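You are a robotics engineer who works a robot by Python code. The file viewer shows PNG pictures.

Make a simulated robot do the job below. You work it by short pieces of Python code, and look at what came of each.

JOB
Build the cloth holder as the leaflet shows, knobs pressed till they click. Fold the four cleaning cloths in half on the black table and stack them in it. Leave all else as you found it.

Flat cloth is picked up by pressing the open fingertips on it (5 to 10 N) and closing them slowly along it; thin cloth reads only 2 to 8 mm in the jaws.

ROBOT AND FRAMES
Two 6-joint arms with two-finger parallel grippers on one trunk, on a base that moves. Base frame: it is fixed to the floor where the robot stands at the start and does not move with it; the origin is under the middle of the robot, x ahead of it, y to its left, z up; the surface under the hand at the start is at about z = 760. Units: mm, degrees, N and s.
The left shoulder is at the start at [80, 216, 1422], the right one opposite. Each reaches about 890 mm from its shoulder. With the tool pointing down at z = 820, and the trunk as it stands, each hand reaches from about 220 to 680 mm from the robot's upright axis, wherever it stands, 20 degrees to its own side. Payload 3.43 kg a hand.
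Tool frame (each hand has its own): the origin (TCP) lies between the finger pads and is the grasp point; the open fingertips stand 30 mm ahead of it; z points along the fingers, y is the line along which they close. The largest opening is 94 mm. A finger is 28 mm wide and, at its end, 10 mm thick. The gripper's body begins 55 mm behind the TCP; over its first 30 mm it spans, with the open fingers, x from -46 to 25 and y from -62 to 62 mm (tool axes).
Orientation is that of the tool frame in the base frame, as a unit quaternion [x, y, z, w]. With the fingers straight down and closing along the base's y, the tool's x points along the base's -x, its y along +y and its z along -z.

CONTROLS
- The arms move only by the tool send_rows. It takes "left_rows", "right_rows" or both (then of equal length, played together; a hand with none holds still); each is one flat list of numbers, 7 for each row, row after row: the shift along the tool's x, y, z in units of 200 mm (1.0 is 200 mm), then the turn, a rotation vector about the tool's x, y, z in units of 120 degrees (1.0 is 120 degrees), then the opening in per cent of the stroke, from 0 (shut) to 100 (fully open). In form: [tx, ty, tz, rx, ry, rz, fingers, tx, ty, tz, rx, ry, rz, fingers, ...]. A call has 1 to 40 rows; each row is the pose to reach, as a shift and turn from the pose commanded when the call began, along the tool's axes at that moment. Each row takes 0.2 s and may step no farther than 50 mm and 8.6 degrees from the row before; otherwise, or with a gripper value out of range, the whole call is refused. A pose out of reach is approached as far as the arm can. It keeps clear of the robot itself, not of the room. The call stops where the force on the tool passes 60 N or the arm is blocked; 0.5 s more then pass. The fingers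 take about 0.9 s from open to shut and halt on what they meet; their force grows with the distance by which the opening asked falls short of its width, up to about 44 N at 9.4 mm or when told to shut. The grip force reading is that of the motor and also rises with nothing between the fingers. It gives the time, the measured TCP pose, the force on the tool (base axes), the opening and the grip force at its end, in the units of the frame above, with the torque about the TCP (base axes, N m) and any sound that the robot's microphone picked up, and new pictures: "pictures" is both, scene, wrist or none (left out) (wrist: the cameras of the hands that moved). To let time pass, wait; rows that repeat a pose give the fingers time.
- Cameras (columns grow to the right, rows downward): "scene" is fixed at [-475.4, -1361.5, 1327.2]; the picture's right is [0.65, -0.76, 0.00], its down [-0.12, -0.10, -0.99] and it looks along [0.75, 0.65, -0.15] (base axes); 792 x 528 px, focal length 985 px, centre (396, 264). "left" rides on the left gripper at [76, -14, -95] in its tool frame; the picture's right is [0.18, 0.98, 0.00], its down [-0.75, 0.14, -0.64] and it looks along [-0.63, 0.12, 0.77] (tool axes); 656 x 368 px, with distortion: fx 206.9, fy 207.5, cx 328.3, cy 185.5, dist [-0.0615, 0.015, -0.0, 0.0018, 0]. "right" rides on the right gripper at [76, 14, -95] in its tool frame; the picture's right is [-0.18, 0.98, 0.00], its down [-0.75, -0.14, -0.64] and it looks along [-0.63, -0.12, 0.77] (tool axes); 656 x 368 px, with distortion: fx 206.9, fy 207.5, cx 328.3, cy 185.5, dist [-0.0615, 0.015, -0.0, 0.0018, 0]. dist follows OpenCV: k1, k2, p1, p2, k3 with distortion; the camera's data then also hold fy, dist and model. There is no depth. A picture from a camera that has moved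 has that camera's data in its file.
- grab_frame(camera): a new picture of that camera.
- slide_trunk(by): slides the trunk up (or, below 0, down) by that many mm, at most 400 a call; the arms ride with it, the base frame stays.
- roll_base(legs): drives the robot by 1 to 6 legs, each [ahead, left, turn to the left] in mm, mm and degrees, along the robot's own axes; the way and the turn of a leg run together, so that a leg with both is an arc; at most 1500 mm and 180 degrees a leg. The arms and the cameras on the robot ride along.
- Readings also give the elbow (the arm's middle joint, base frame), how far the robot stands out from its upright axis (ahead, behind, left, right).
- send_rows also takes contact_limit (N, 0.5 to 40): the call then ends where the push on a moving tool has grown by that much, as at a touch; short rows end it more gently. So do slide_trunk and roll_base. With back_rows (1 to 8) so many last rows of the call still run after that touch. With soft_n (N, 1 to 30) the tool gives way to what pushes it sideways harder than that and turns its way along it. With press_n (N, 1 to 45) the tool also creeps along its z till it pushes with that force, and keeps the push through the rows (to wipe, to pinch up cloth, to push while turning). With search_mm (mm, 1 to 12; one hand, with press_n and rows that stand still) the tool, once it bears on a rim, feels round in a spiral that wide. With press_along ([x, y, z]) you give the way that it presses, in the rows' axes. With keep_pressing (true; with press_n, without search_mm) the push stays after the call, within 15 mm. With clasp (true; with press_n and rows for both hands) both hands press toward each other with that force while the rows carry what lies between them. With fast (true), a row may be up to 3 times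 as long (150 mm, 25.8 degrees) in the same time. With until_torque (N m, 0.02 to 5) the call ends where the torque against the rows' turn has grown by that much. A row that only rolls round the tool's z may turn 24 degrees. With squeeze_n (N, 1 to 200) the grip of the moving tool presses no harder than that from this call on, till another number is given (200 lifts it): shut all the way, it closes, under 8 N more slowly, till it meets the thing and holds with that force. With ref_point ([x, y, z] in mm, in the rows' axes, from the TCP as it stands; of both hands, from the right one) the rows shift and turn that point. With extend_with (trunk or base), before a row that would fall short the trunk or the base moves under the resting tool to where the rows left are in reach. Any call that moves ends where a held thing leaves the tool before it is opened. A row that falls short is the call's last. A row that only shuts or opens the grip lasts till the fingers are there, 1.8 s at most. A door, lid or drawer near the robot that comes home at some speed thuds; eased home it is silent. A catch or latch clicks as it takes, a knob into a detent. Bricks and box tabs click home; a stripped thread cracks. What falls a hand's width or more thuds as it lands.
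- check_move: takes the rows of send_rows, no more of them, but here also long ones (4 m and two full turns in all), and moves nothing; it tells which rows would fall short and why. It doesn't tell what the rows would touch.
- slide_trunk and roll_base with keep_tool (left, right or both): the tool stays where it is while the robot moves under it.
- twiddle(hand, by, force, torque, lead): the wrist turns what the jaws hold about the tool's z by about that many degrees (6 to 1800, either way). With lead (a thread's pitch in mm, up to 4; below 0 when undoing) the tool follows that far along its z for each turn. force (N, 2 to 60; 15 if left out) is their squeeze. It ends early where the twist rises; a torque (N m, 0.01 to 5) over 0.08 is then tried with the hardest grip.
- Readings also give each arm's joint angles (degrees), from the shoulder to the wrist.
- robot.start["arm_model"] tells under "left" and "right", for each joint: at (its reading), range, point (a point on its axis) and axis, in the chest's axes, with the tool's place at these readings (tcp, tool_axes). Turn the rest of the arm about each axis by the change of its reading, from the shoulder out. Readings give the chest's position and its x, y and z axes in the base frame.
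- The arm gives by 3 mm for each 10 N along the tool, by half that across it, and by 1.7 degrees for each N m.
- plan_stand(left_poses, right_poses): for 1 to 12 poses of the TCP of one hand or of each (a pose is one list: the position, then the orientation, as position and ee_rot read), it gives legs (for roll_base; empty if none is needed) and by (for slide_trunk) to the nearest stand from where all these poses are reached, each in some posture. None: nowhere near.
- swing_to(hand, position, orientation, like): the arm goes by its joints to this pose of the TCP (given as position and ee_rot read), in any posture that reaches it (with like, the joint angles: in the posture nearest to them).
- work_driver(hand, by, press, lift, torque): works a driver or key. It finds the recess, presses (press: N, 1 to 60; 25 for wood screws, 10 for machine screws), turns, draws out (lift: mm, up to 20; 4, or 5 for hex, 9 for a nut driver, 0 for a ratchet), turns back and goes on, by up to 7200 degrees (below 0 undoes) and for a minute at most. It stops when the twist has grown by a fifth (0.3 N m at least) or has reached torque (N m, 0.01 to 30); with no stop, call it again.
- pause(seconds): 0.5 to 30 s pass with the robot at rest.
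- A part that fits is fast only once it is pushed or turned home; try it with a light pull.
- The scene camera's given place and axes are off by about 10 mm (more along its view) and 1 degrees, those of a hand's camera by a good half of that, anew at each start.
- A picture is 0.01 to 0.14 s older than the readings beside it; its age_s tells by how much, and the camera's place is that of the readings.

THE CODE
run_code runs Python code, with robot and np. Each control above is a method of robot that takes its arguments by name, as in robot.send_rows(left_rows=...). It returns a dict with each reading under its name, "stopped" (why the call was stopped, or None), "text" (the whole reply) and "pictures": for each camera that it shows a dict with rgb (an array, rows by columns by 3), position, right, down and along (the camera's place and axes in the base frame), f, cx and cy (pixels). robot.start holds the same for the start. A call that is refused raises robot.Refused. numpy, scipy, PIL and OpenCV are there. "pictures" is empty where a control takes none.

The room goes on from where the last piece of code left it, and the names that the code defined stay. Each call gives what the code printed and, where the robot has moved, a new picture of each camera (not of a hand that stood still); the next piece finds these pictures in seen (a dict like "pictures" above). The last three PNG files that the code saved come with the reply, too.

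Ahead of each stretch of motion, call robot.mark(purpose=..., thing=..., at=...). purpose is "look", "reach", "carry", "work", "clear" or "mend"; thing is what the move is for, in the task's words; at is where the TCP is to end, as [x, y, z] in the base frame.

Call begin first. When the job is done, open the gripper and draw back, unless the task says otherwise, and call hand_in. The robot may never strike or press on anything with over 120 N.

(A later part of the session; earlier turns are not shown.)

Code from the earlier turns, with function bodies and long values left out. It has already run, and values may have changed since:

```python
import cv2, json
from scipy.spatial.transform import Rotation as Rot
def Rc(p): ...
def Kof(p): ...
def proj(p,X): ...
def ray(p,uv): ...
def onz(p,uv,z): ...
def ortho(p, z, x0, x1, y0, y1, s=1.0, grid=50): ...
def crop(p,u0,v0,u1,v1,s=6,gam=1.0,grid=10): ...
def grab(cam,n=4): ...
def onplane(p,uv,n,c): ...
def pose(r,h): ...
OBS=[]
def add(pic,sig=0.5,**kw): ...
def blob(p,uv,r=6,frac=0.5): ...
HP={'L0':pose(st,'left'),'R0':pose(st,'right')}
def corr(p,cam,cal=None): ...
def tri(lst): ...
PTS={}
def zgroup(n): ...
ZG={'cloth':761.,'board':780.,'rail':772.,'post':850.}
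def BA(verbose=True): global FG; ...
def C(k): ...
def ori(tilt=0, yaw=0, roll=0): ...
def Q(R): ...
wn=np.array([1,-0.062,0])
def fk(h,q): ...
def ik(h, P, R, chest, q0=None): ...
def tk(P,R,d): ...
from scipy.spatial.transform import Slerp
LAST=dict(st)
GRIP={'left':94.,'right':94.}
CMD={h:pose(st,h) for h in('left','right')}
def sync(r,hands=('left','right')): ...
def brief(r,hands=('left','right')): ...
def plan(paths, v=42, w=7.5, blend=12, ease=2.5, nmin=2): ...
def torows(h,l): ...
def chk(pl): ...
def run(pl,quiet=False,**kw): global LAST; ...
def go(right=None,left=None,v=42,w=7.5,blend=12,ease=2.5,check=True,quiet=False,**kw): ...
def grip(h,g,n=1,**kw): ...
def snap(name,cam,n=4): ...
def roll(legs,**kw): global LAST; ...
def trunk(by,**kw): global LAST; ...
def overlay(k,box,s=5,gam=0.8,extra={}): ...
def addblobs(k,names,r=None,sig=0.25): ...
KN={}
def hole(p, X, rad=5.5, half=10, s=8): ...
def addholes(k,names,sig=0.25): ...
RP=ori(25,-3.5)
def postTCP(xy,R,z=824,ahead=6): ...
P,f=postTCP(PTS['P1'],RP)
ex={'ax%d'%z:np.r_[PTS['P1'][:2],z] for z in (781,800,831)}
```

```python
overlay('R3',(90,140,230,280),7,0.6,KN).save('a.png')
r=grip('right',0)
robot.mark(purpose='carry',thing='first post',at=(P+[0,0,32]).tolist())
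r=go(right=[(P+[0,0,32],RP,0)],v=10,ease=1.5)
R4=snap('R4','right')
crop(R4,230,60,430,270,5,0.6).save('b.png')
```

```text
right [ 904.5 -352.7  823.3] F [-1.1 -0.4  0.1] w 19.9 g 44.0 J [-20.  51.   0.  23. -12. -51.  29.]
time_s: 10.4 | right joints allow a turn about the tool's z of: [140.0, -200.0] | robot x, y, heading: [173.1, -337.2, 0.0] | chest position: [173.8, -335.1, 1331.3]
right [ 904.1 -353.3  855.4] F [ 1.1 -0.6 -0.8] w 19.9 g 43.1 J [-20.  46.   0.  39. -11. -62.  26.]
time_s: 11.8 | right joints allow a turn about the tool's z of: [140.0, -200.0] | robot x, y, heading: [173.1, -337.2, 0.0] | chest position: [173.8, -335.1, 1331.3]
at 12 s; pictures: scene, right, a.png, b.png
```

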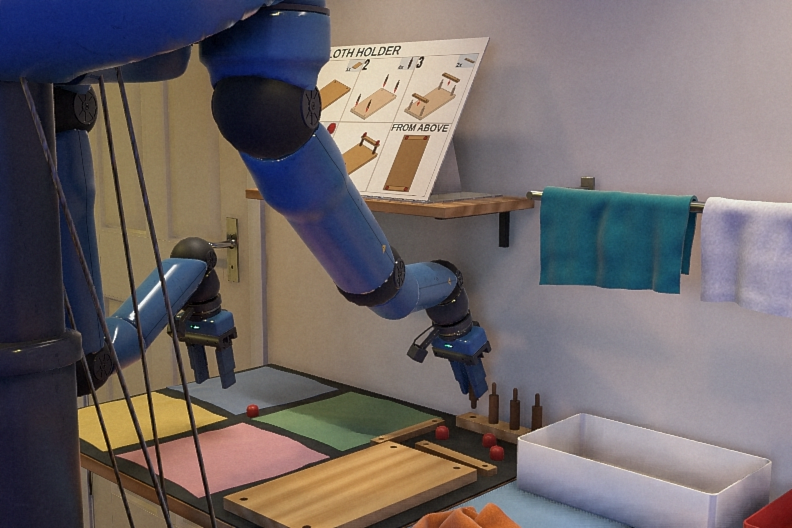

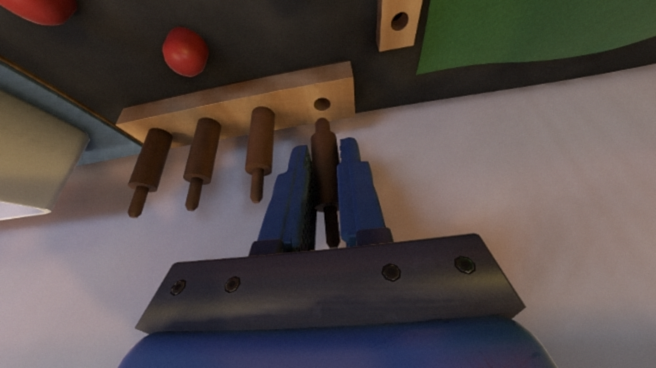

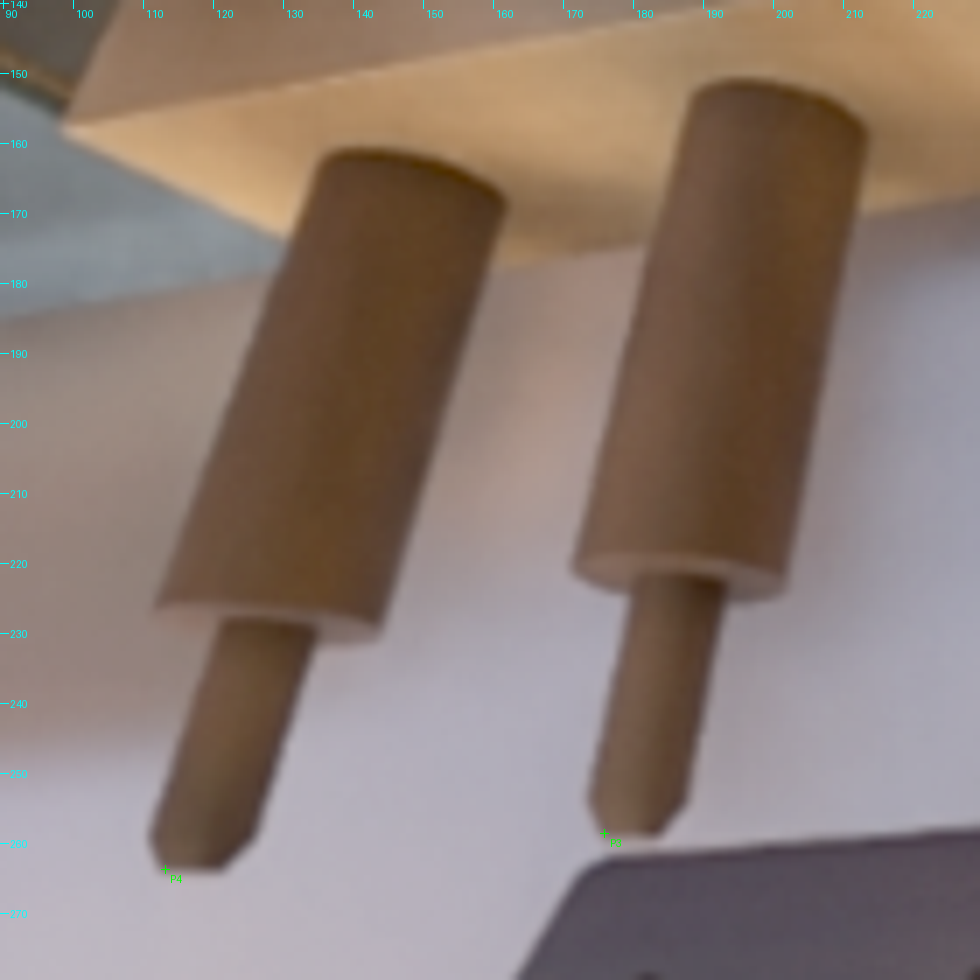

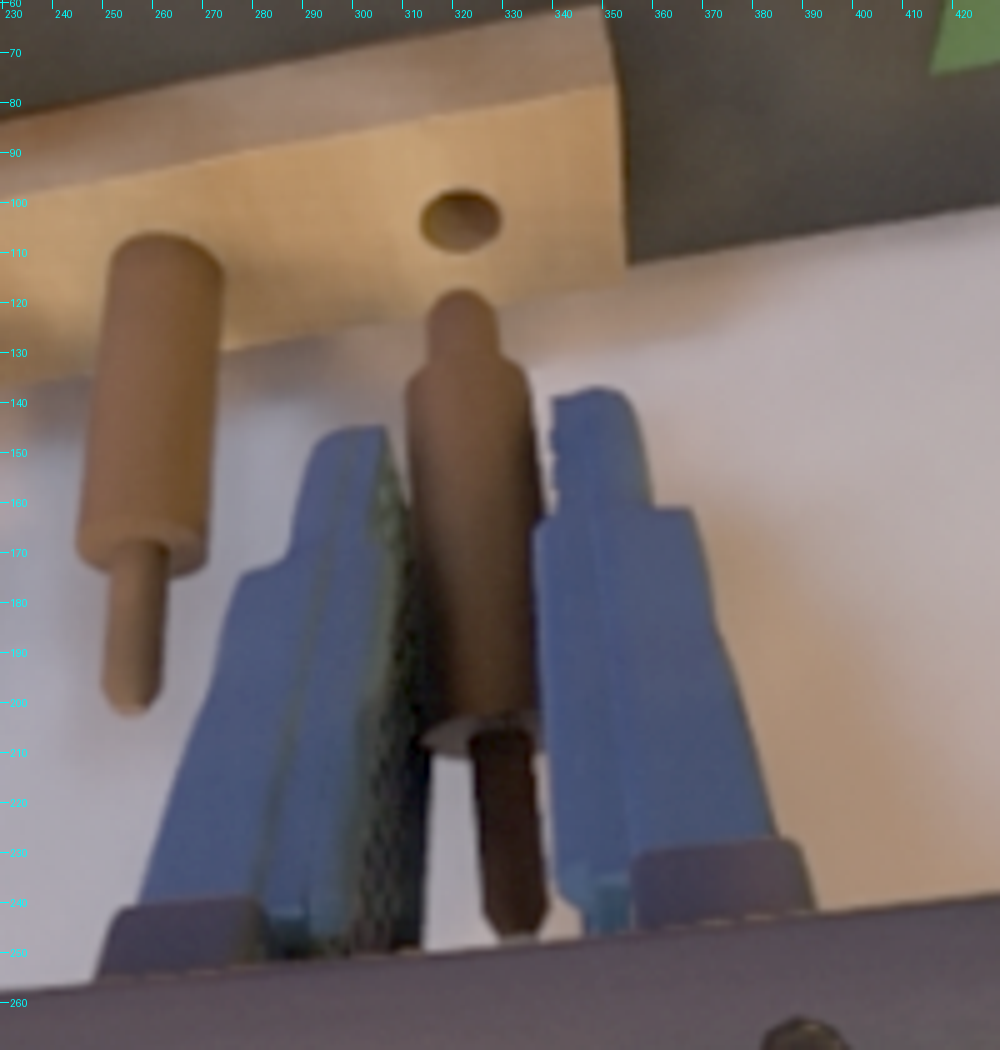

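```python
add('R3',0.7,P3=(179.3,259),P4=(116.3,263.8),P1=(332.3,245.8)); add('R4',0.7,P2=(255.8,202.3)); add('R2',0.6,P1=(353.8,233.3),P2=(320,236.3))
addholes('R3',['RA2']); addholes('R4',['RA2'])
BA(False); print({k:PTS[k] for k in('P1','P2','P3','P4','B1','B2','B3','B4')},ZG)
R4=C('R4'); X,d=hole(R4,np.r_[PTS['P1'][:2],781.5]); print('stand hole',X,d)
t,R=HP['R4']
# held post: points of its axis lie in the tool's y=0 plane
def inhand(p,uv,t,R): return (onplane(p,uv,R[:,1],R[:,1]@t)-t)
for z in range(-62,-50,2): print(z,proj(R4,np.r_[PTS['P1'][:2],t[2]+z]))
print(proj(R4,np.r_[PTS['P1'][:2],t[2]+7.7]),proj(R4,np.r_[PTS['P1'][:2],t[2]+31]))
RB3=ori(25,35); P,f=postTCP(PTS['B3'],RB3,z=848)
pl=plan({'right':[([820,-350,868],RP,0),(P+[30,0,20],RB3,0),(P,RB3,0)]}); print(chk(pl),len(pl['right']))
print(ik('right',P,RB3,np.array([173.7,-335.2,1331.3,0.2])))
```

```text
R3 RA2 [1.1 0.9 0. ] dia 9.8
R4 RA2 [1. 1. 0.] dia 9.8
{'P1': array([ 910.6, -353.3,  854.9]), 'P2': array([ 907.5, -400.1,  854.9]), 'P3': array([ 903.5, -447.4,  854.9]), 'P4': array([ 900. , -494.6,  854.9]), 'B1': array([ 696.8, -348.9,  781.7]), 'B2': array([ 688.8, -484.9,  781.7]), 'B3': array([ 393.4, -330.4,  781.8]), 'B4': array([ 385.2, -466.5,  781.8])} {'cloth': np.float64(761.4633997775226), 'board': np.float64(781.7541563479917), 'rail': np.float64(771.8664546010492), 'post': np.float64(854.8708158032733)}
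stand hole [ 911.  -352.9  781.5] 12.39773714397099
-62 [322.1 115.3]
-60 [322.3 117.4]
-58 [322.4 119.4]
-56 [322.6 121.6]
-54 [322.8 123.7]
-52 [322.9 125.8]
[329.2 205.2] [332.4 245.8]
right hand would fall short: row 14, 15 (row 14: the arm would meet the robot's body; short by 21.0 mm and 0.0 degrees; no clear posture reaches the last pose from here; it does with the base 0.0 mm ahead and 100.0 to the left; it does with the tool turned by [-9.0, 12.0, 0.0] degrees about the base axes; with extend_with the robot looks for a place from which the rows are in reach) 15
(array([-69.1, -28.2,   0. , 131.9, -13.9, -82.8,  33.4]), np.float64(1.5659874107233174e-12), array([ 205. , -680.3,  994.7]), array([ 317.5, -383.5, 1033.8]))
at 12 s; pictures: scene
```

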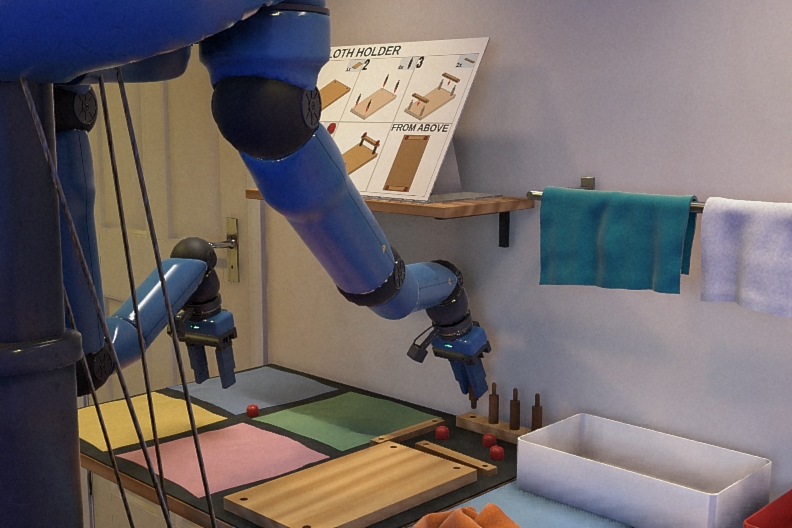

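```python
def chest(): return np.r_[LAST['chest position'],LAST['robot x, y, heading'][2]]
for n,yaws in(('B3',(50,60,70,80,90)),('B4',(-40,-20,0,20,40,60,80))):
  for yw in yaws:
    R_=ori(25,yw); P,f=postTCP(PTS[n],R_,z=848)
    pl=plan({'right':[([820,-350,868],RP,0),(P+[30,0,20],R_,0),(P,R_,0),(P-[0,0,28],R_,0),(P-f*25+[0,0,30],R_,35)]}); q=ik('right',P,R_,chest())
    print(n,yw,chk(pl)[:150],q[0],q[2])
```

```text
B3 50 right hand would fall short: row 16, 17, 18 (row 16: the arm would meet the robot's body; short by 11.0 mm and 0.0 degrees; no clear posture reaches t [-61.7 -29.9   0.  132.8  -5.  -78.4  11.7] [ 183.3 -681.3  998.7]
B3 60 every row is in reach [-56.3 -30.1   0.  132.9   1.6 -77.9  -3.7] [ 170.6 -675.   999.3]
B3 70 every row is in reach [-50.9 -29.5   0.  132.6   8.1 -79.4 -18.9] [ 161.5 -664.1  997.8]
B3 80 every row is in reach [-46.2 -28.2   0.  131.9  13.7 -82.7 -33. ] [ 157.7 -650.6  994.6]
B3 90 every row is in reach [-42.4 -26.3   0.  130.8  18.2 -87.2 -45.7] [ 159.4 -636.5  990.2]
B4 -40 right hand would fall short: row 15, 16, 17, 18 (row 15: the arm would meet the robot's body; short by 27.0 mm and 0.0 degrees; no clear posture reach [ -67.1  -32.3    0.   134.   -25.1 -107.8  100.6] [ 190.5 -700.3 1005.4]
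B4 -20 right hand would fall short: row 15, 16, 17, 18 (row 15: the arm would meet the robot's body; short by 33.0 mm and 0.0 degrees; no clear posture reach [-69.  -38.3   0.  136.7 -25.2 -97.2  85.5] [ 183.5 -733.  1024. ]
B4 0 right hand would fall short: row 14, 15, 16, 17, 18 (row 14: the arm would meet the robot's body; short by 9.0 mm and 0.0 degrees; no clear posture re [-65.2 -44.3   0.  138.7 -22.7 -83.8  65.5] [ 158.4 -756.4 1046.3]
B4 20 every row is in reach [-49.7 -49.    0.  139.9 -12.9 -69.3  32. ] [  92.3 -740.7 1065.8]
B4 40 every row is in reach [-22.1 -49.7   0.  140.    8.1 -66.7 -19.6] [  19.7 -645.6 1068.7]
B4 60 right hand would fall short: row 18 (row 18: the arm would meet the robot's body; short by 5.0 mm and 0.0 degrees; no clear posture reaches the last p [ -2.6 -45.8   0.  139.1  21.2 -80.  -58.6] [  20.  -561.4 1052.1]
B4 80 right hand would fall short: row 18, 19 (row 18: the arm would meet the robot's body; short by 3.0 mm and 0.0 degrees; no clear posture reaches the la [  3.5 -39.9   0.  137.3  24.9 -94.  -81. ] [  50.  -538.2 1029.6]
at 12 s; pictures: scene
```

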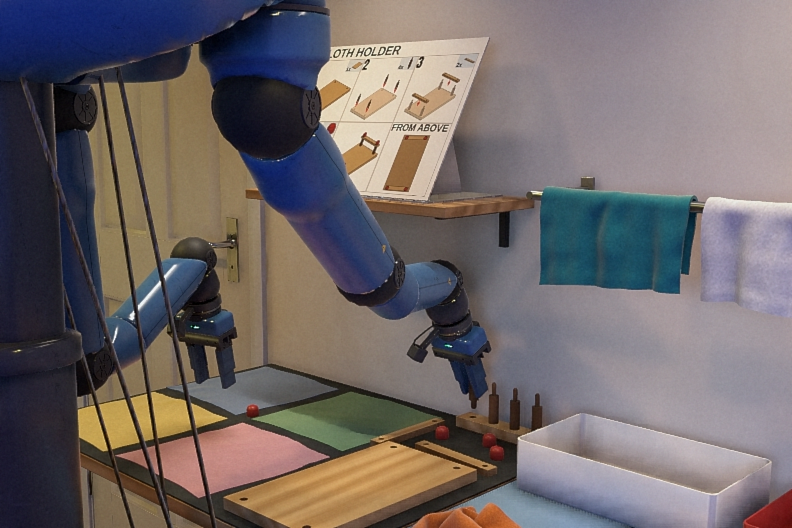

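```python
RB3=ori(25,70); P,f=postTCP(PTS['B3'],RB3,z=846,ahead=6.3)
robot.mark(purpose='carry',thing='first post',at=P.tolist())
r=go(right=[([820,-350,868],RP,0),(P+[25,0,18],RB3,0),(P,RB3,0)])
R5=snap('R5','right'); addholes('R5',['B3'])
t,R=HP['R5']; ax=t+f*6.3
overlay('R5',(250,60,400,270),5,0.6,{'tip':ax+[0,0,-58.5],'foot':np.r_[ax[:2],781.8],'top':ax+[0,0,31.5]}).save('a.png'); print(ax,PTS['B3'])
```

```text
right [ 390.8 -336.1  844.5] F [ 1.1 -1.7 -0.6] w 19.9 g 44.2 J [-52. -29.   0. 132.   8. -79. -19.]
time_s: 15.6 | right joints allow a turn about the tool's z of: [190.0, -150.0] | robot x, y, heading: [173.1, -337.2, 0.0] | chest position: [173.5, -335.2, 1331.3]
R5 B3 [2.4 1.8 0. ] dia 15.2
[ 393.  -330.2  844.5] [ 393.4 -330.4  781.8]
at 16 s; pictures: scene, right, a.png
```

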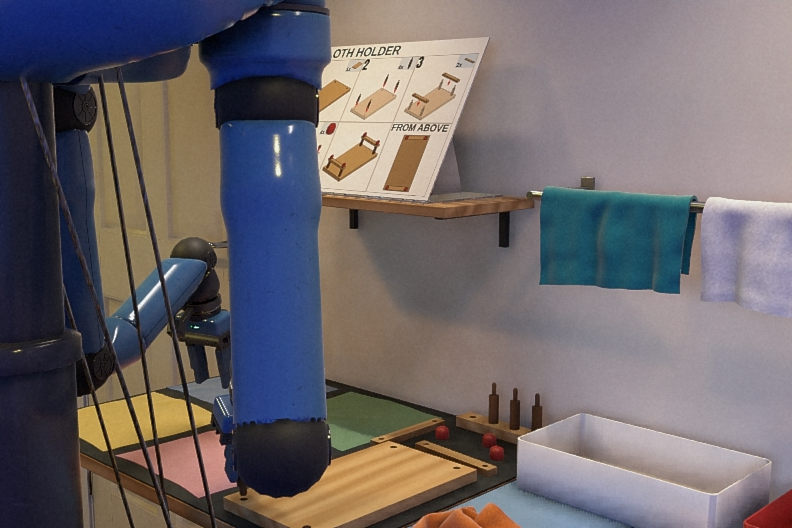

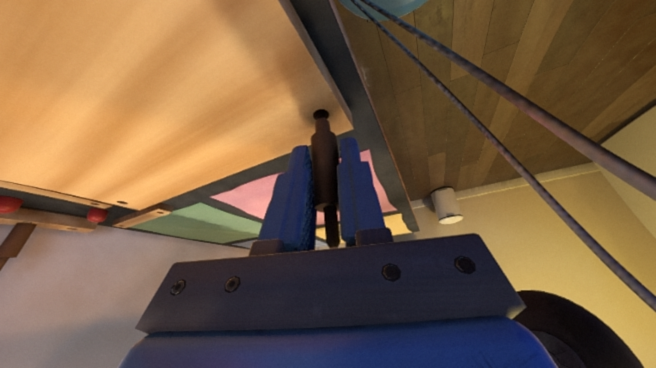

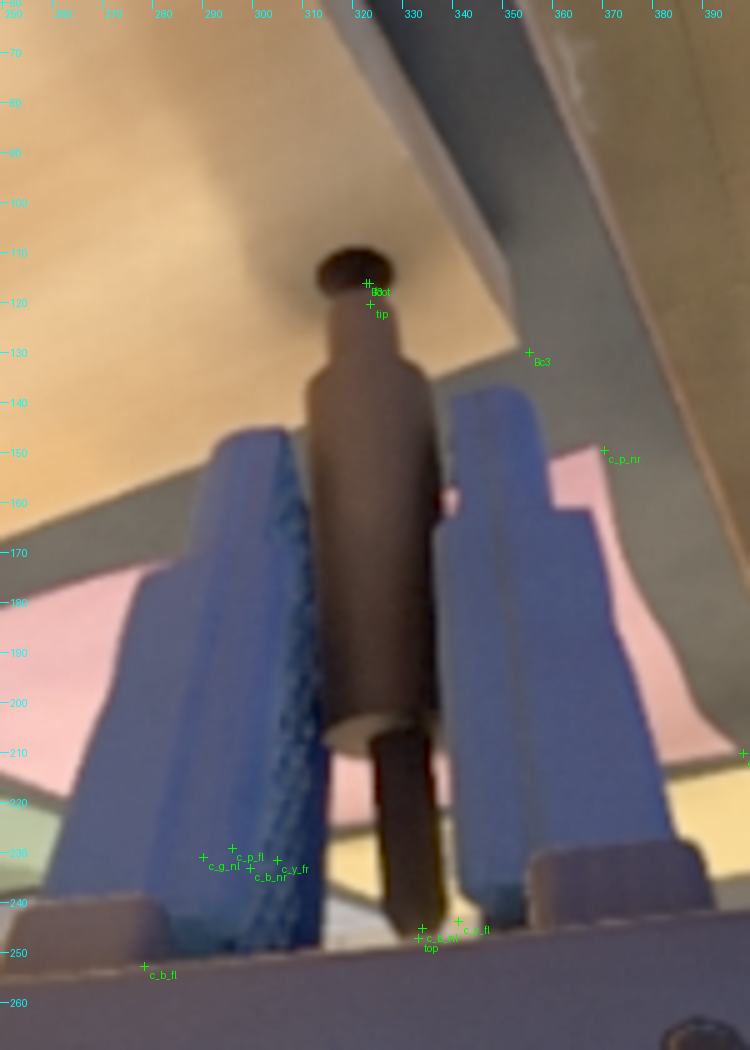

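```python
OBS[:]=[o for o in OBS if not(o[0]=='R5')]
d=onz(R5,[(320.7,114.3)],781.8)[0]-onz(R5,[(321.7,116.0)],781.8)[0]; print(d)
P0=pose(LAST,'right')[0]; P1_=P0+d*0.8
robot.mark(purpose='work',thing='first post into the board',at=[P1_[0],P1_[1],823])
r=go(right=[(P1_+[0,0,-2],None,0),(np.r_[P1_[:2],819],None,0)],v=4,ease=1,blend=1,contact_limit=12)
print(r['text'])
```

```text
[-0.3 -1.9  0. ]
right [ 391.5 -336.7  823.1] F [ 0.4 -1.5 -0.3] w 20.3 g 43.6 J [-51. -30.   0. 128.   8. -75. -20.]
time_s: 17.9 | right joints allow a turn about the tool's z of: [190.0, -150.0] | robot x, y, heading: [173.1, -337.2, 0.0] | chest position: [173.6, -335.1, 1331.2] | stopped in row 8 (right hand): the force on the tool changed by as much as was asked; the commanded pose now lies on the row's line, as far along as the tool got
time_s: 17.9
left_position: [600.4, -11.4, 875.6]
left_ee_rot: [-0.089, 0.991, 0.011, 0.104]
left_ft_force: [0.2, 0.6, 0.2]
left_moment: [-0.2, -0.02, -0.01]
left_width: 50.0
left_grasp_force: 0.1
left_joint angles: [18.5, -2.7, 0.0, 119.3, 1.6, -104.6, -7.5]
left_elbow: [273.0, -114.0, 968.0]
right_position: [391.5, -336.7, 823.1]
right_ee_rot: [-0.56, 0.8, 0.123, 0.179]
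right_ft_force: [0.4, -1.5, -0.3]
right_moment: [0.16, -0.14, 0.03]
right_width: 20.3
right_grasp_force: 43.6
right_joint angles: [-51.1, -29.8, 0.0, 128.3, 8.0, -74.8, -19.6]
right_elbow: [159.0, -666.0, 998.0]
right joints allow a turn about the tool's z of: [190.0, -150.0]
trunk travel left (down, up): [-663.0, 177.0]
robot x, y, heading: [173.1, -337.2, 0.0]
stands out: [460.0, 390.0, 380.0, 410.0]
chest position: [173.6, -335.1, 1331.2]
chest axes: [[1.0, -0.0037, -0.0001], [0.0037, 1.0, 0.0], [0.0001, 0.0, 1.0]]
stopped in row 8 (right hand): the force on the tool changed by as much as was asked; the commanded pose now lies on the row's line, as far along as the tool got
at 18 s; pictures: scene, right
```

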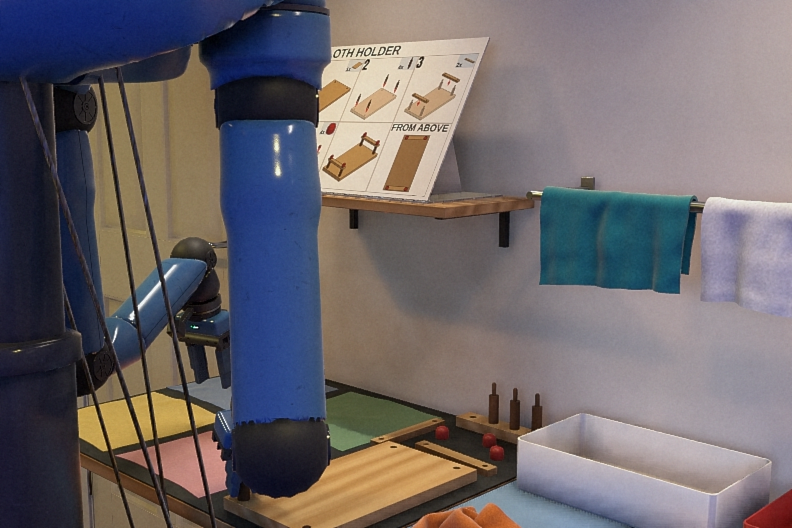

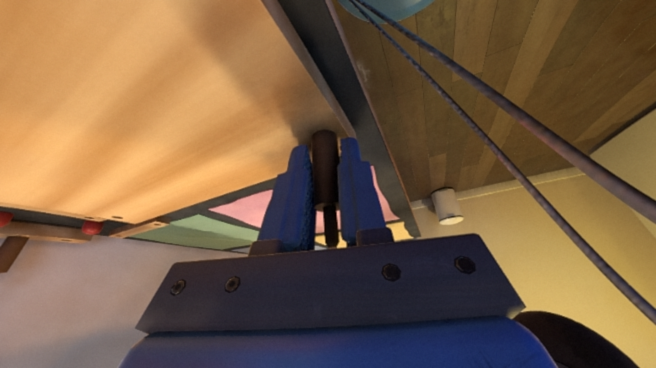

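```python
def press(h,n,rows=5,g=None,**kw):
    t,R=CMD[h]; al=(np.array([0,0,-1.])@R).tolist()
    return run({h:[(t,R,GRIP[h] if g is None else g)]*rows},press_n=n,press_along=al,**kw)
r=press('right',25,5)
R6=snap('R6','right'); crop(R6,270,100,380,260,6,0.5).save('a.png')
```

```text
right [ 391.5 -336.8  822.5] F [ 1.4 -3.3 24.7] w 20.3 g 44.2 J [-51. -30.   0. 128.   8. -73. -20.]
time_s: 19.1 | right joints allow a turn about the tool's z of: [190.0, -150.0] | robot x, y, heading: [173.2, -337.2, 0.0] | chest position: [172.7, -335.5, 1331.4]
at 19 s; pictures: scene, a.png
```

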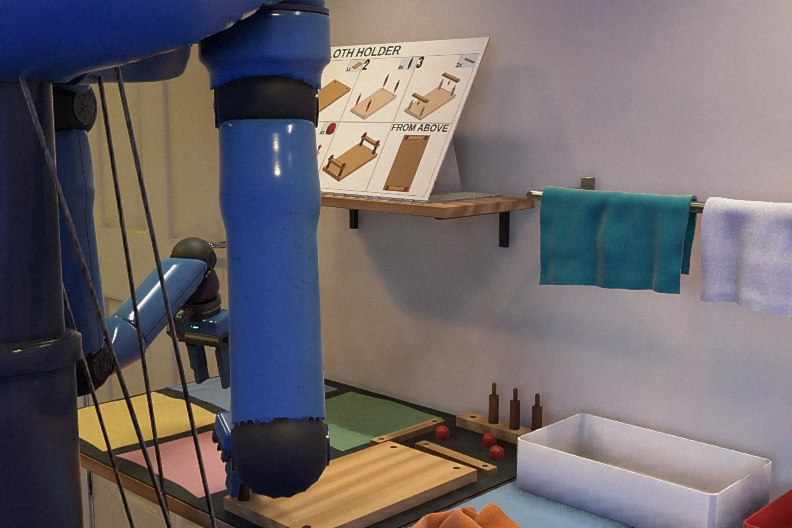

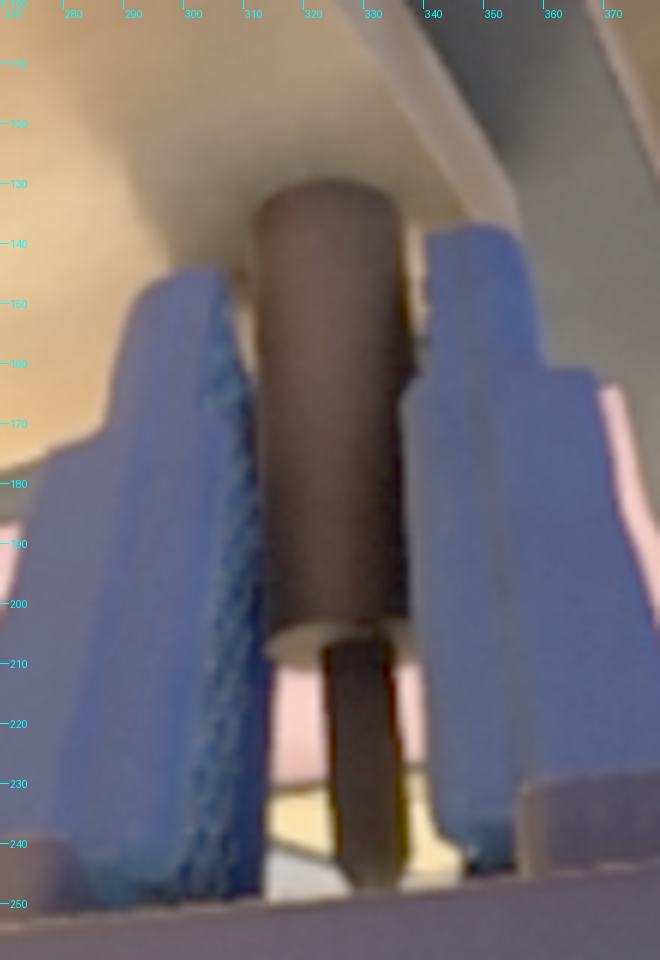

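```python
g=robot.grab_frame(camera='right'); print(g['text'][:600])
def postgrab(n):
    P,f=postTCP(PTS[n],RP); return P,f
P,f=postgrab('P2'); t,R=CMD['right']; fb=postTCP(t,R)[1]
pl=plan({'right':[(t-fb*10+[0,0,25],R,34),(t+[25,-30,70],R,34),([640,-400,885],RP,33),(P-f*60+[0,0,10],RP,33),(P,RP,33)]}); print(chk(pl),len(pl['right']))
```

```text
taken
every row is in reach 21
at 19 s; pictures: scene
```

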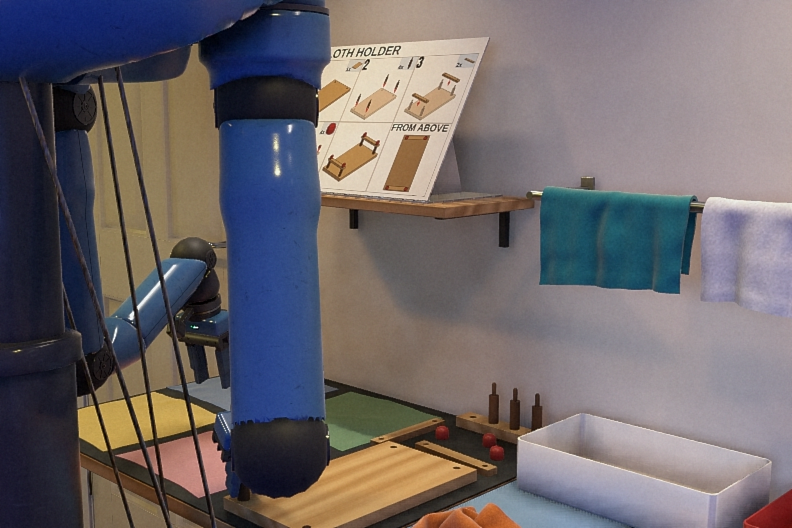

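```python
robot.mark(purpose='clear',thing='first post',at=t.tolist())
r=grip('right',36)
sync(r,['right']); t,R=CMD['right']
robot.mark(purpose='reach',thing='second post',at=P.tolist())
r=go(right=[(t-fb*42+[0,0,42],R,36),(t+[50,-60,62],R,34),([640,-400,885],RP,33),(P-f*60+[0,0,10],RP,33),(P,RP,33)])
R7=snap('R7','right')
overlay('R7',(230,60,430,270),5,0.6,{'ax%d'%z:np.r_[PTS['P2'][:2],z] for z in (781,800,831)}).save('a.png')
```

```text
right [ 391.8 -336.6  822.3] F [-0.5 -0.2 -0.1] w 36.4 g 0.0 J [-51. -30.   0. 128.   8. -73. -20.]
time_s: 20.4 | right joints allow a turn about the tool's z of: [190.0, -150.0] | robot x, y, heading: [173.1, -337.2, 0.0] | chest position: [173.6, -335.2, 1331.3]
right [ 899.2 -402.2  812.3] F [-4.1  2.   4.2] w 33.2 g 0.0 J [-16.  45.   0.  34. -10. -56.  23.]
time_s: 25.2 | right joints allow a turn about the tool's z of: [150.0, -190.0] | robot x, y, heading: [173.0, -337.2, 0.0] | chest position: [172.4, -335.0, 1331.4]
at 25 s; pictures: scene, right, a.png
```

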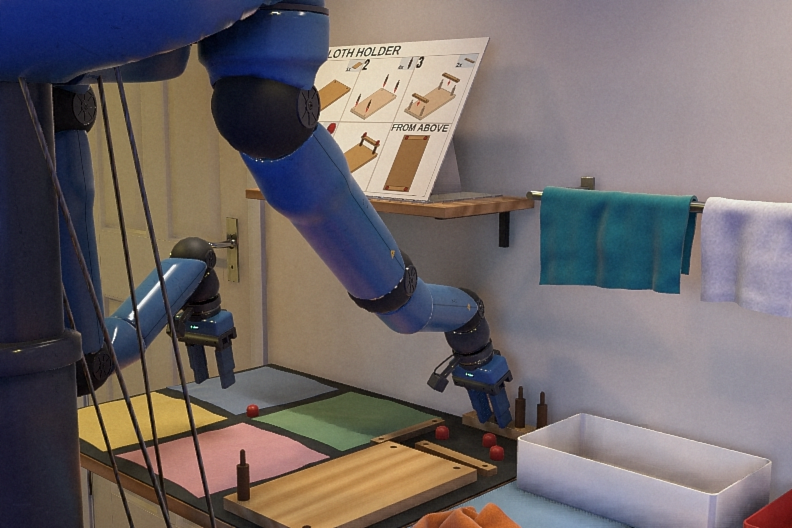

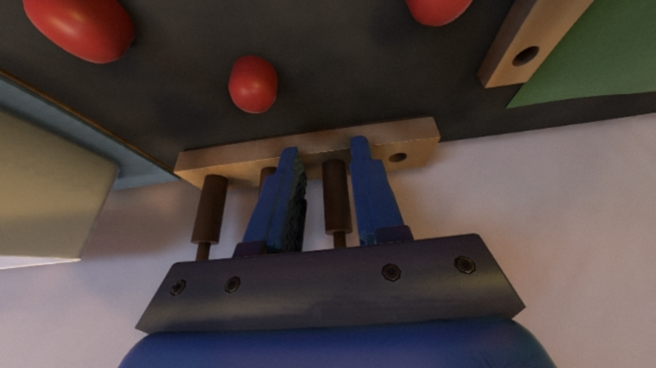

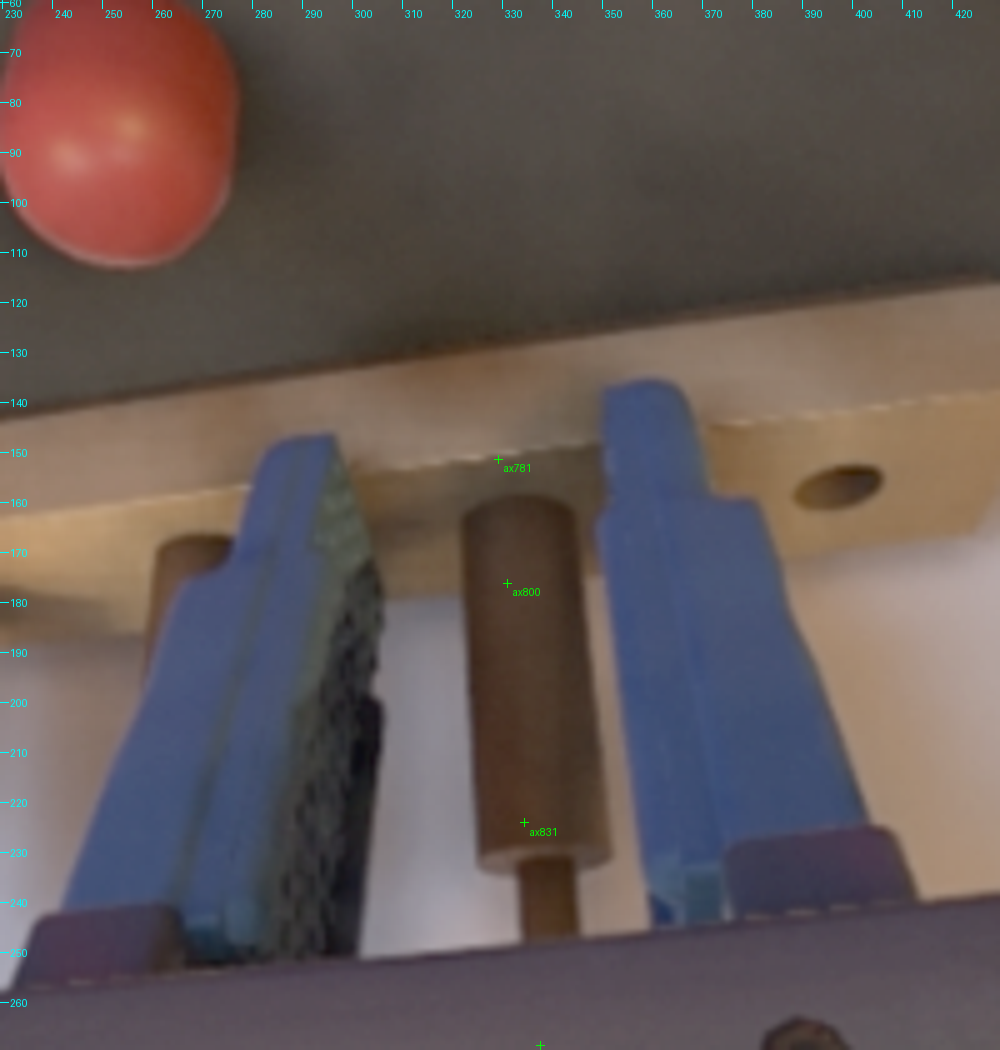

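```python
t,R=pose(LAST,'right'); print(LAST['right_ee_rot'],Q(RP),np.degrees(Rot.from_matrix(R@RP.T).as_rotvec()).round(2).tolist())
S2=snap('S2','scene')
X,d=hole(R7,onz(R7,[(397.3,156.7)],781.5)[0]); print('stand hole now',X,d)
print('front top edge',onz(R7,[(250,160.5),(420,139)],781.5),'before',onz(R4,[(240,97),(352,77)],781.5))
print('P2 foot',onz(R7,[(333.5,158.3)],781.5), 'shoulder',onz(R7,[(338.3,231)],831.5))
print('wall',onz(R7,[(470,137),(600,120)],760.5)@wn,onz(R4,[(360,111),(600,76)],760.5)@wn)
overlay('S2',(420,360,560,470),8,0.7).save('a.png')
```

```text
[0.03, 0.977, -0.013, 0.211] [0.029814628510129206, 0.975840653716132, -0.006609744009377672, 0.21633866451886385] [-0.69, 0.65, -0.18]
stand hole now [ 928.8 -353.8  781.5] 11.997322687113689
front top edge [[ 900.1 -455.3  781.5]
 [ 910.9 -340.8  781.5]] before [[ 887.3 -407.3  781.5]
 [ 894.1 -327.7  781.5]]
P2 foot [[ 915.9 -399.   781.5]] shoulder [[ 923.  -400.8  831.5]]
wall [968.7 969.5] [969.3 972.9]
at 25 s; pictures: a.png
```

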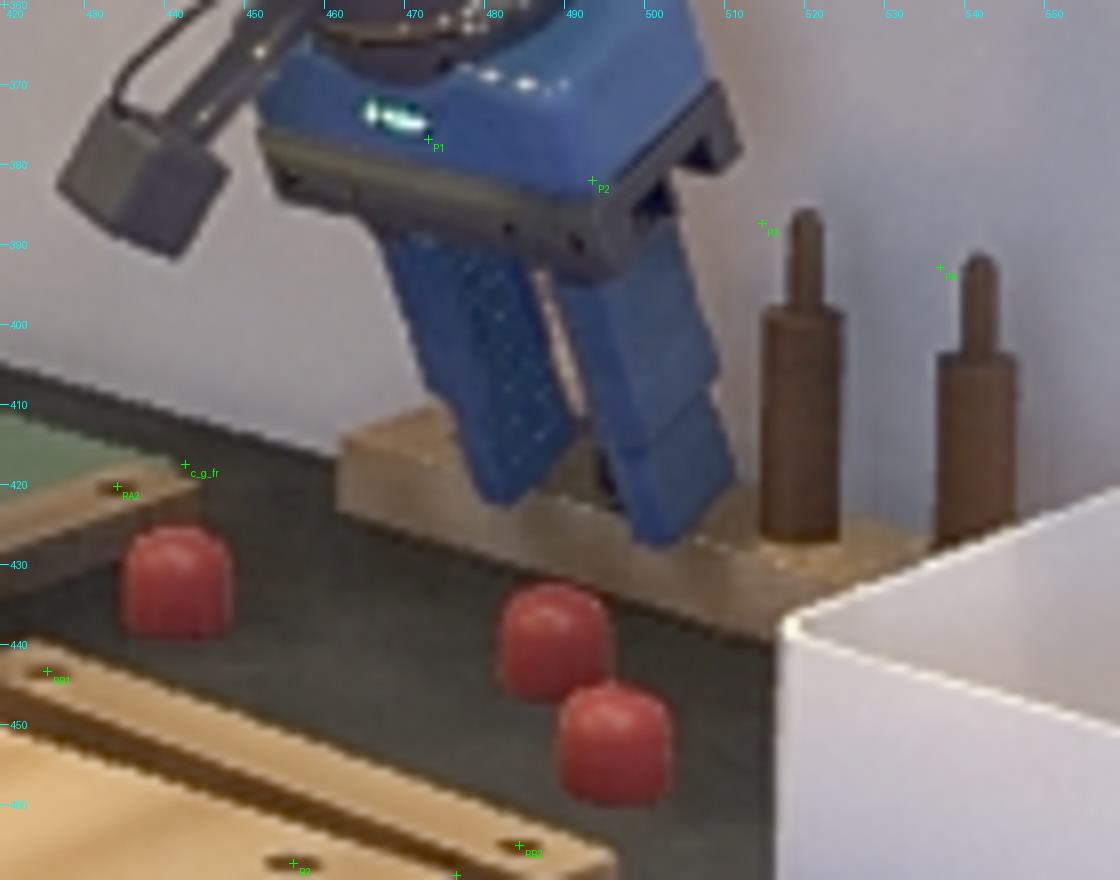

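```python
CMD['right']=(t+np.array([0.6,-0.3,-1.3]),R)
P,f=postTCP(np.array([924.3,-400.8]),RP,ahead=11)
robot.mark(purpose='mend',thing='post stand',at=P.tolist())
r=go(right=[(t+[0,1,9],RP,33),(P,RP,33)],v=8,ease=1.5,blend=3)
t,R=pose(LAST,'right'); print(P,np.degrees(Rot.from_matrix(R@RP.T).as_rotvec()).round(2).tolist())
R8=snap('R8','right')
overlay('R8',(230,60,430,270),5,0.6,{'ax%d'%z:np.r_[924.3,-400.8,z] for z in (781,800,831)}).save('a.png')
```

```text
right [ 913.5 -399.9  823.1] F [-1.8  0.8  0. ] w 33.2 g 0.0 J [-16.  48.   0.  29. -10. -54.  23.]
time_s: 26.8 | right joints allow a turn about the tool's z of: [150.0, -190.0] | robot x, y, heading: [173.1, -337.2, 0.0] | chest position: [173.5, -335.2, 1331.3]
[ 913.3 -400.1  824. ] [-0.12, 0.16, -0.17]
at 27 s; pictures: scene, right, a.png
```

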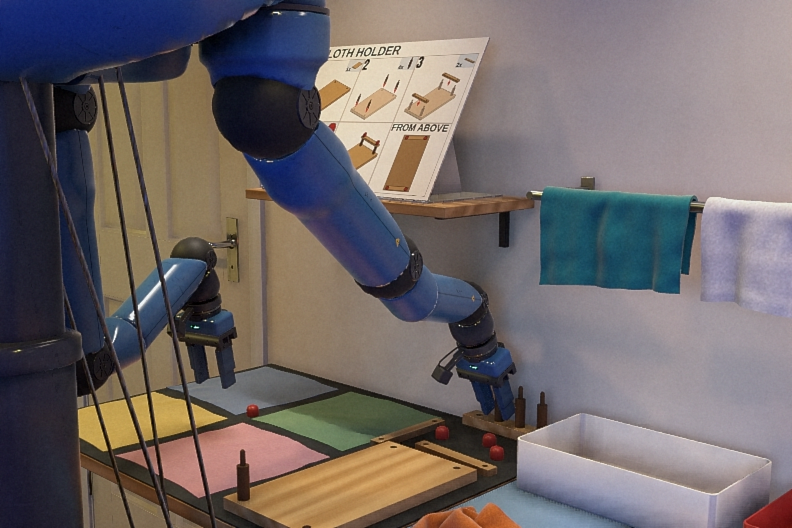

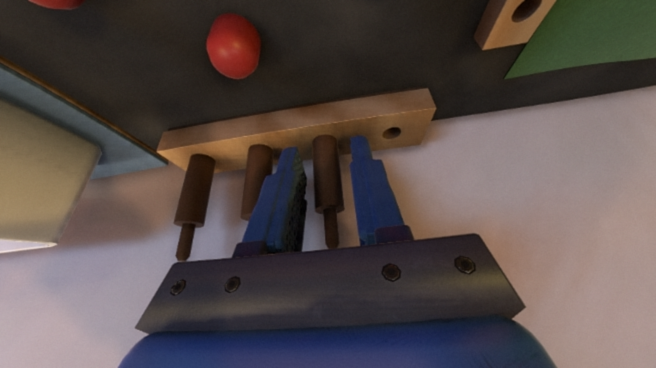

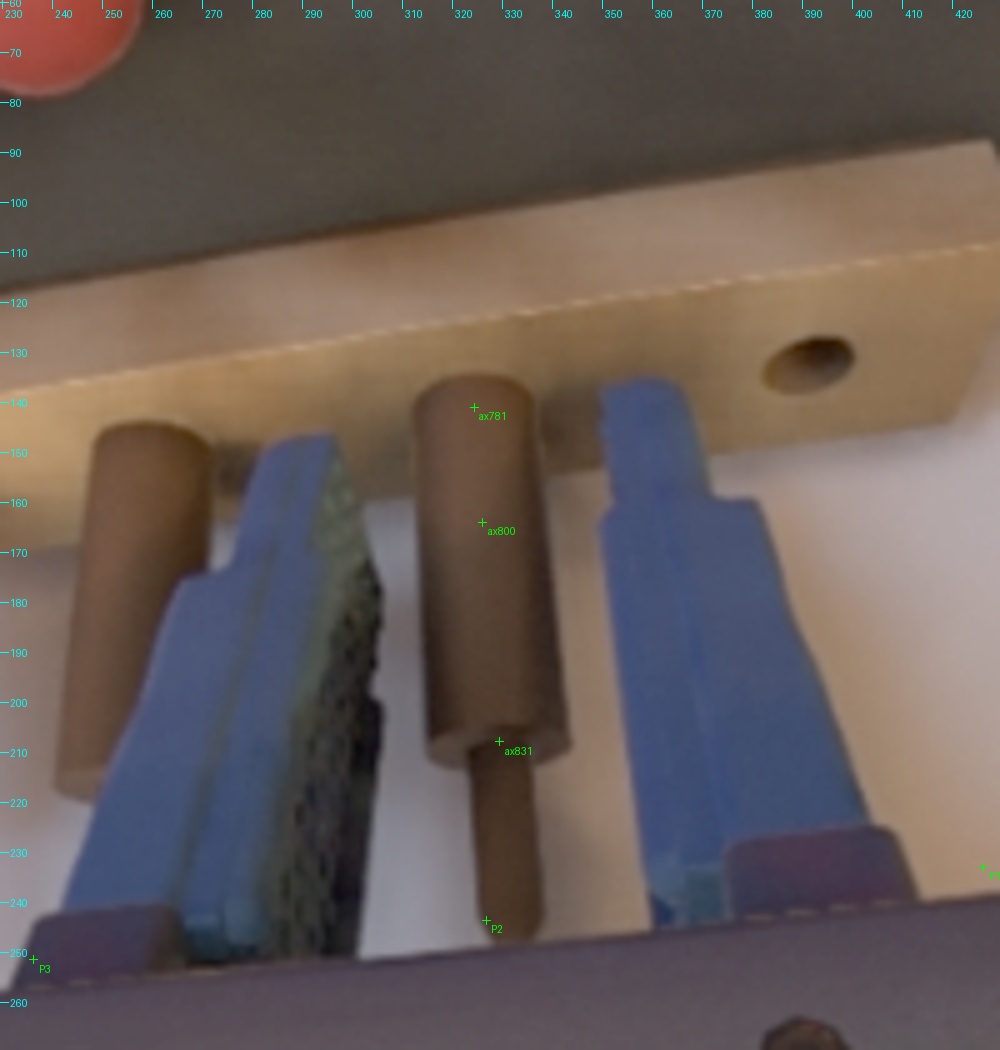

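```python
def takepost(name,hole_,Rh,ahead,via):
    robot.mark(purpose='reach',thing=name,at=CMD['right'][0].tolist())
    r=grip('right',0); t=CMD['right'][0]; zg=pose(r,'right')[0][2]
    P,f=postTCP(PTS[hole_],Rh,z=zg+24,ahead=ahead)
    robot.mark(purpose='carry',thing=name,at=P.tolist())
    a=plan({'right':[(t+[0,0,26],None,0)]},v=11,ease=1)['right']
    sv=CMD['right']; CMD['right']=a[-1][:2]
    b=plan({'right':[(t+[-15,0,42],RP,0)]+via+[(P+[15,0,14],Rh,0),(P,Rh,0)]},blend=10)['right']; CMD['right']=sv
    pl={'right':a+b}; tx=chk(pl); assert 'every row' in tx,tx
    r=run(pl); return P,f
RB4=ori(25,28)
P,f=takepost('second post','B4',RB4,10.8,[([800,-420,870],RP,0)])
def lookpost(k,ahead,f):
    p=snap(k,'right'); t,R=HP[k]; ax=t+f*ahead
    overlay(k,(280,80,370,260),7,0.6,{'tip':ax+[0,0,-58.5],'foot':np.r_[ax[:2],781.8],'top':ax+[0,0,31.5]}).save('a.png'); print(ax); return p
R9=lookpost('R9',10.8,f)
```

```text
right [ 913.6 -399.9  822.7] F [-1.3  0.9 -0.2] w 20.6 g 44.0 J [-16.  48.   0.  28. -10. -53.  23.]
time_s: 27.5 | right joints allow a turn about the tool's z of: [150.0, -190.0] | robot x, y, heading: [173.1, -337.2, 0.0] | chest position: [173.7, -335.1, 1331.3]
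right [ 376.2 -471.3  846.2] F [ 0.1 -1.2  1. ] w 20.6 g 43.7 J [-41. -51.   0. 140.  -6. -65.  14.]
time_s: 31.9 | right joints allow a turn about the tool's z of: [30.0, -180.0] | robot x, y, heading: [173.2, -337.2, 0.0] | chest position: [174.1, -335.4, 1331.3]
[ 385.7 -466.2  846.2]
at 32 s; pictures: scene, right, a.png
```

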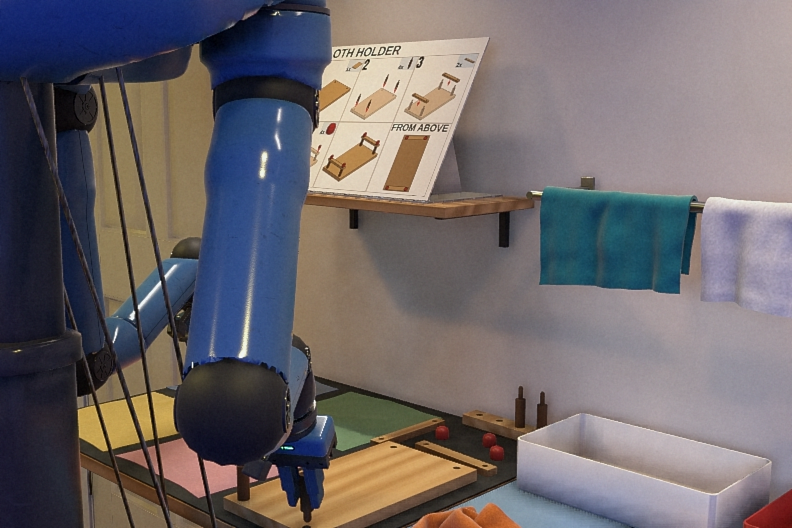

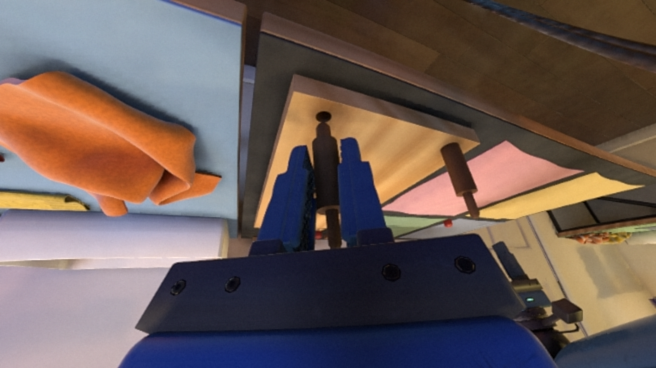

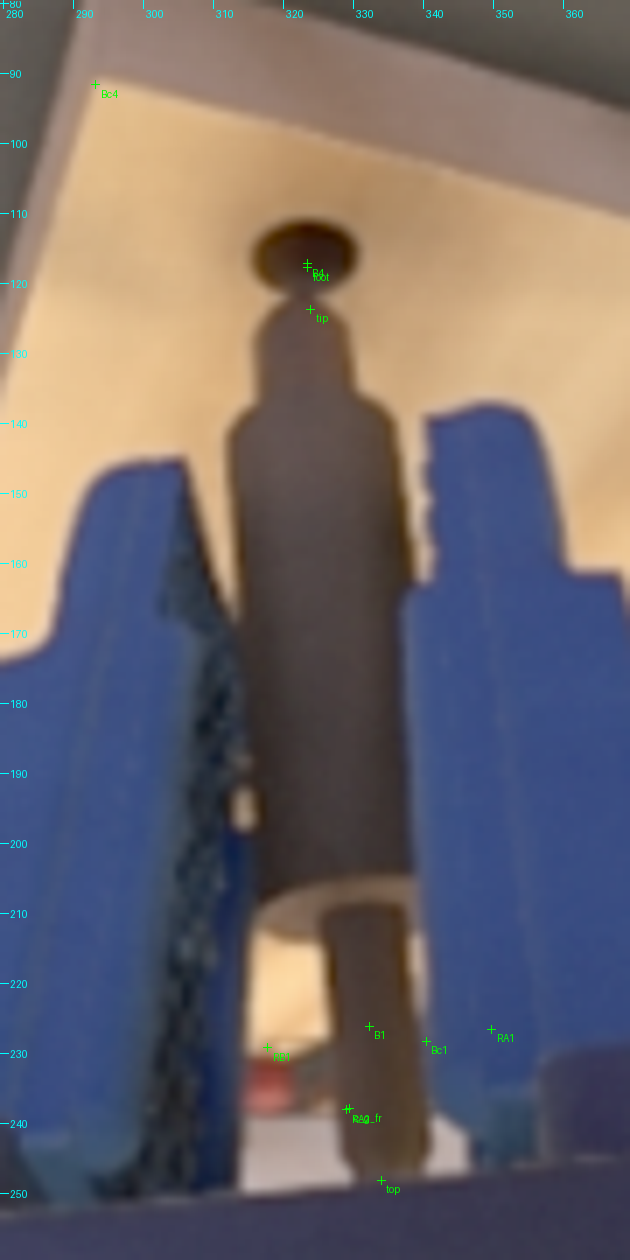

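```python
def run(pl,quiet=False,**kw):
    global LAST
    n=len(next(iter(pl.values())))
    for i in range(0,n,40):
        r=robot.send_rows(**{h+'_rows':torows(h,l[i:i+40]) for h,l in pl.items()},**kw); LAST=r
        for h,l in pl.items():
            seg=l[i:i+40]; e=seg[-1]; GRIP[h]=e[2]; m=pose(r,h)[0]
            if r['stopped']:
                pts=[CMD[h]]+[s[:2] for s in seg]; best=None
                for a,b in zip(pts[:-1],pts[1:]):
                    d=b[0]-a[0]; u=np.clip((m-a[0])@d/max(d@d,1e-9),0,1); q=a[0]+u*d; ds=np.linalg.norm(q-m)
                    if best is None or ds<best[0]: best=(ds,q,Slerp([0,1],Rot.from_matrix([a[1],b[1]]))(u).as_matrix())
                CMD[h]=best[1:]
            elif 'press_n' in kw: CMD[h]=(m,e[1])
            else: CMD[h]=(np.array(e[0],float),e[1])
        if r['stopped']: break
    if not quiet or r['stopped']: brief(r,list(pl))
    return r
def err(h):
    t,R=pose(LAST,h); print(h,'off by',(t-CMD[h][0]).round(1),np.degrees(Rot.from_matrix(R@CMD[h][1].T).as_rotvec()).round(2).tolist())
err('right')
t=CMD['right'][0]+[-0.2,0.4,0]
robot.mark(purpose='work',thing='second post into the board',at=[t[0],t[1],821])
r=go(right=[(np.r_[t[:2],821],None,0)],v=5,ease=1,blend=1,contact_limit=14); err('right')
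if abs(r['right_position'][2]-822.7)<1.5:
    robot.mark(purpose='clear',thing='second post',at=t.tolist()); r=grip('right',36); err('right')
R10=snap('R10','right'); crop(R10,270,100,380,260,6,0.5).save('a.png')
```

```text
right off by [ 0.6  0.2 -0.5] [0.04, -0.09, -0.27]
right [ 375.6 -470.6  822.2] F [ 0.2 -2.   6.9] w 20.6 g 44.0 J [-41. -50.   0. 135.  -6. -61.  15.]
time_s: 33.5 | right joints allow a turn about the tool's z of: [30.0, -180.0] | robot x, y, heading: [173.1, -337.2, 0.0] | chest position: [173.3, -335.4, 1331.5]
right off by [0.2 0.5 1.2] [0.18, -0.19, -0.23]
right [ 375.6 -470.7  821.9] F [ 0.1 -1.5  1. ] w 36.4 g 0.1 J [-41. -50.   0. 135.  -6. -61.  15.]
time_s: 34.7 | right joints allow a turn about the tool's z of: [30.0, -180.0] | robot x, y, heading: [173.1, -337.2, 0.0] | chest position: [173.5, -335.2, 1331.3]
right off by [0.2 0.4 0.9] [0.18, -0.19, -0.23]
at 35 s; pictures: scene, right, a.png
```

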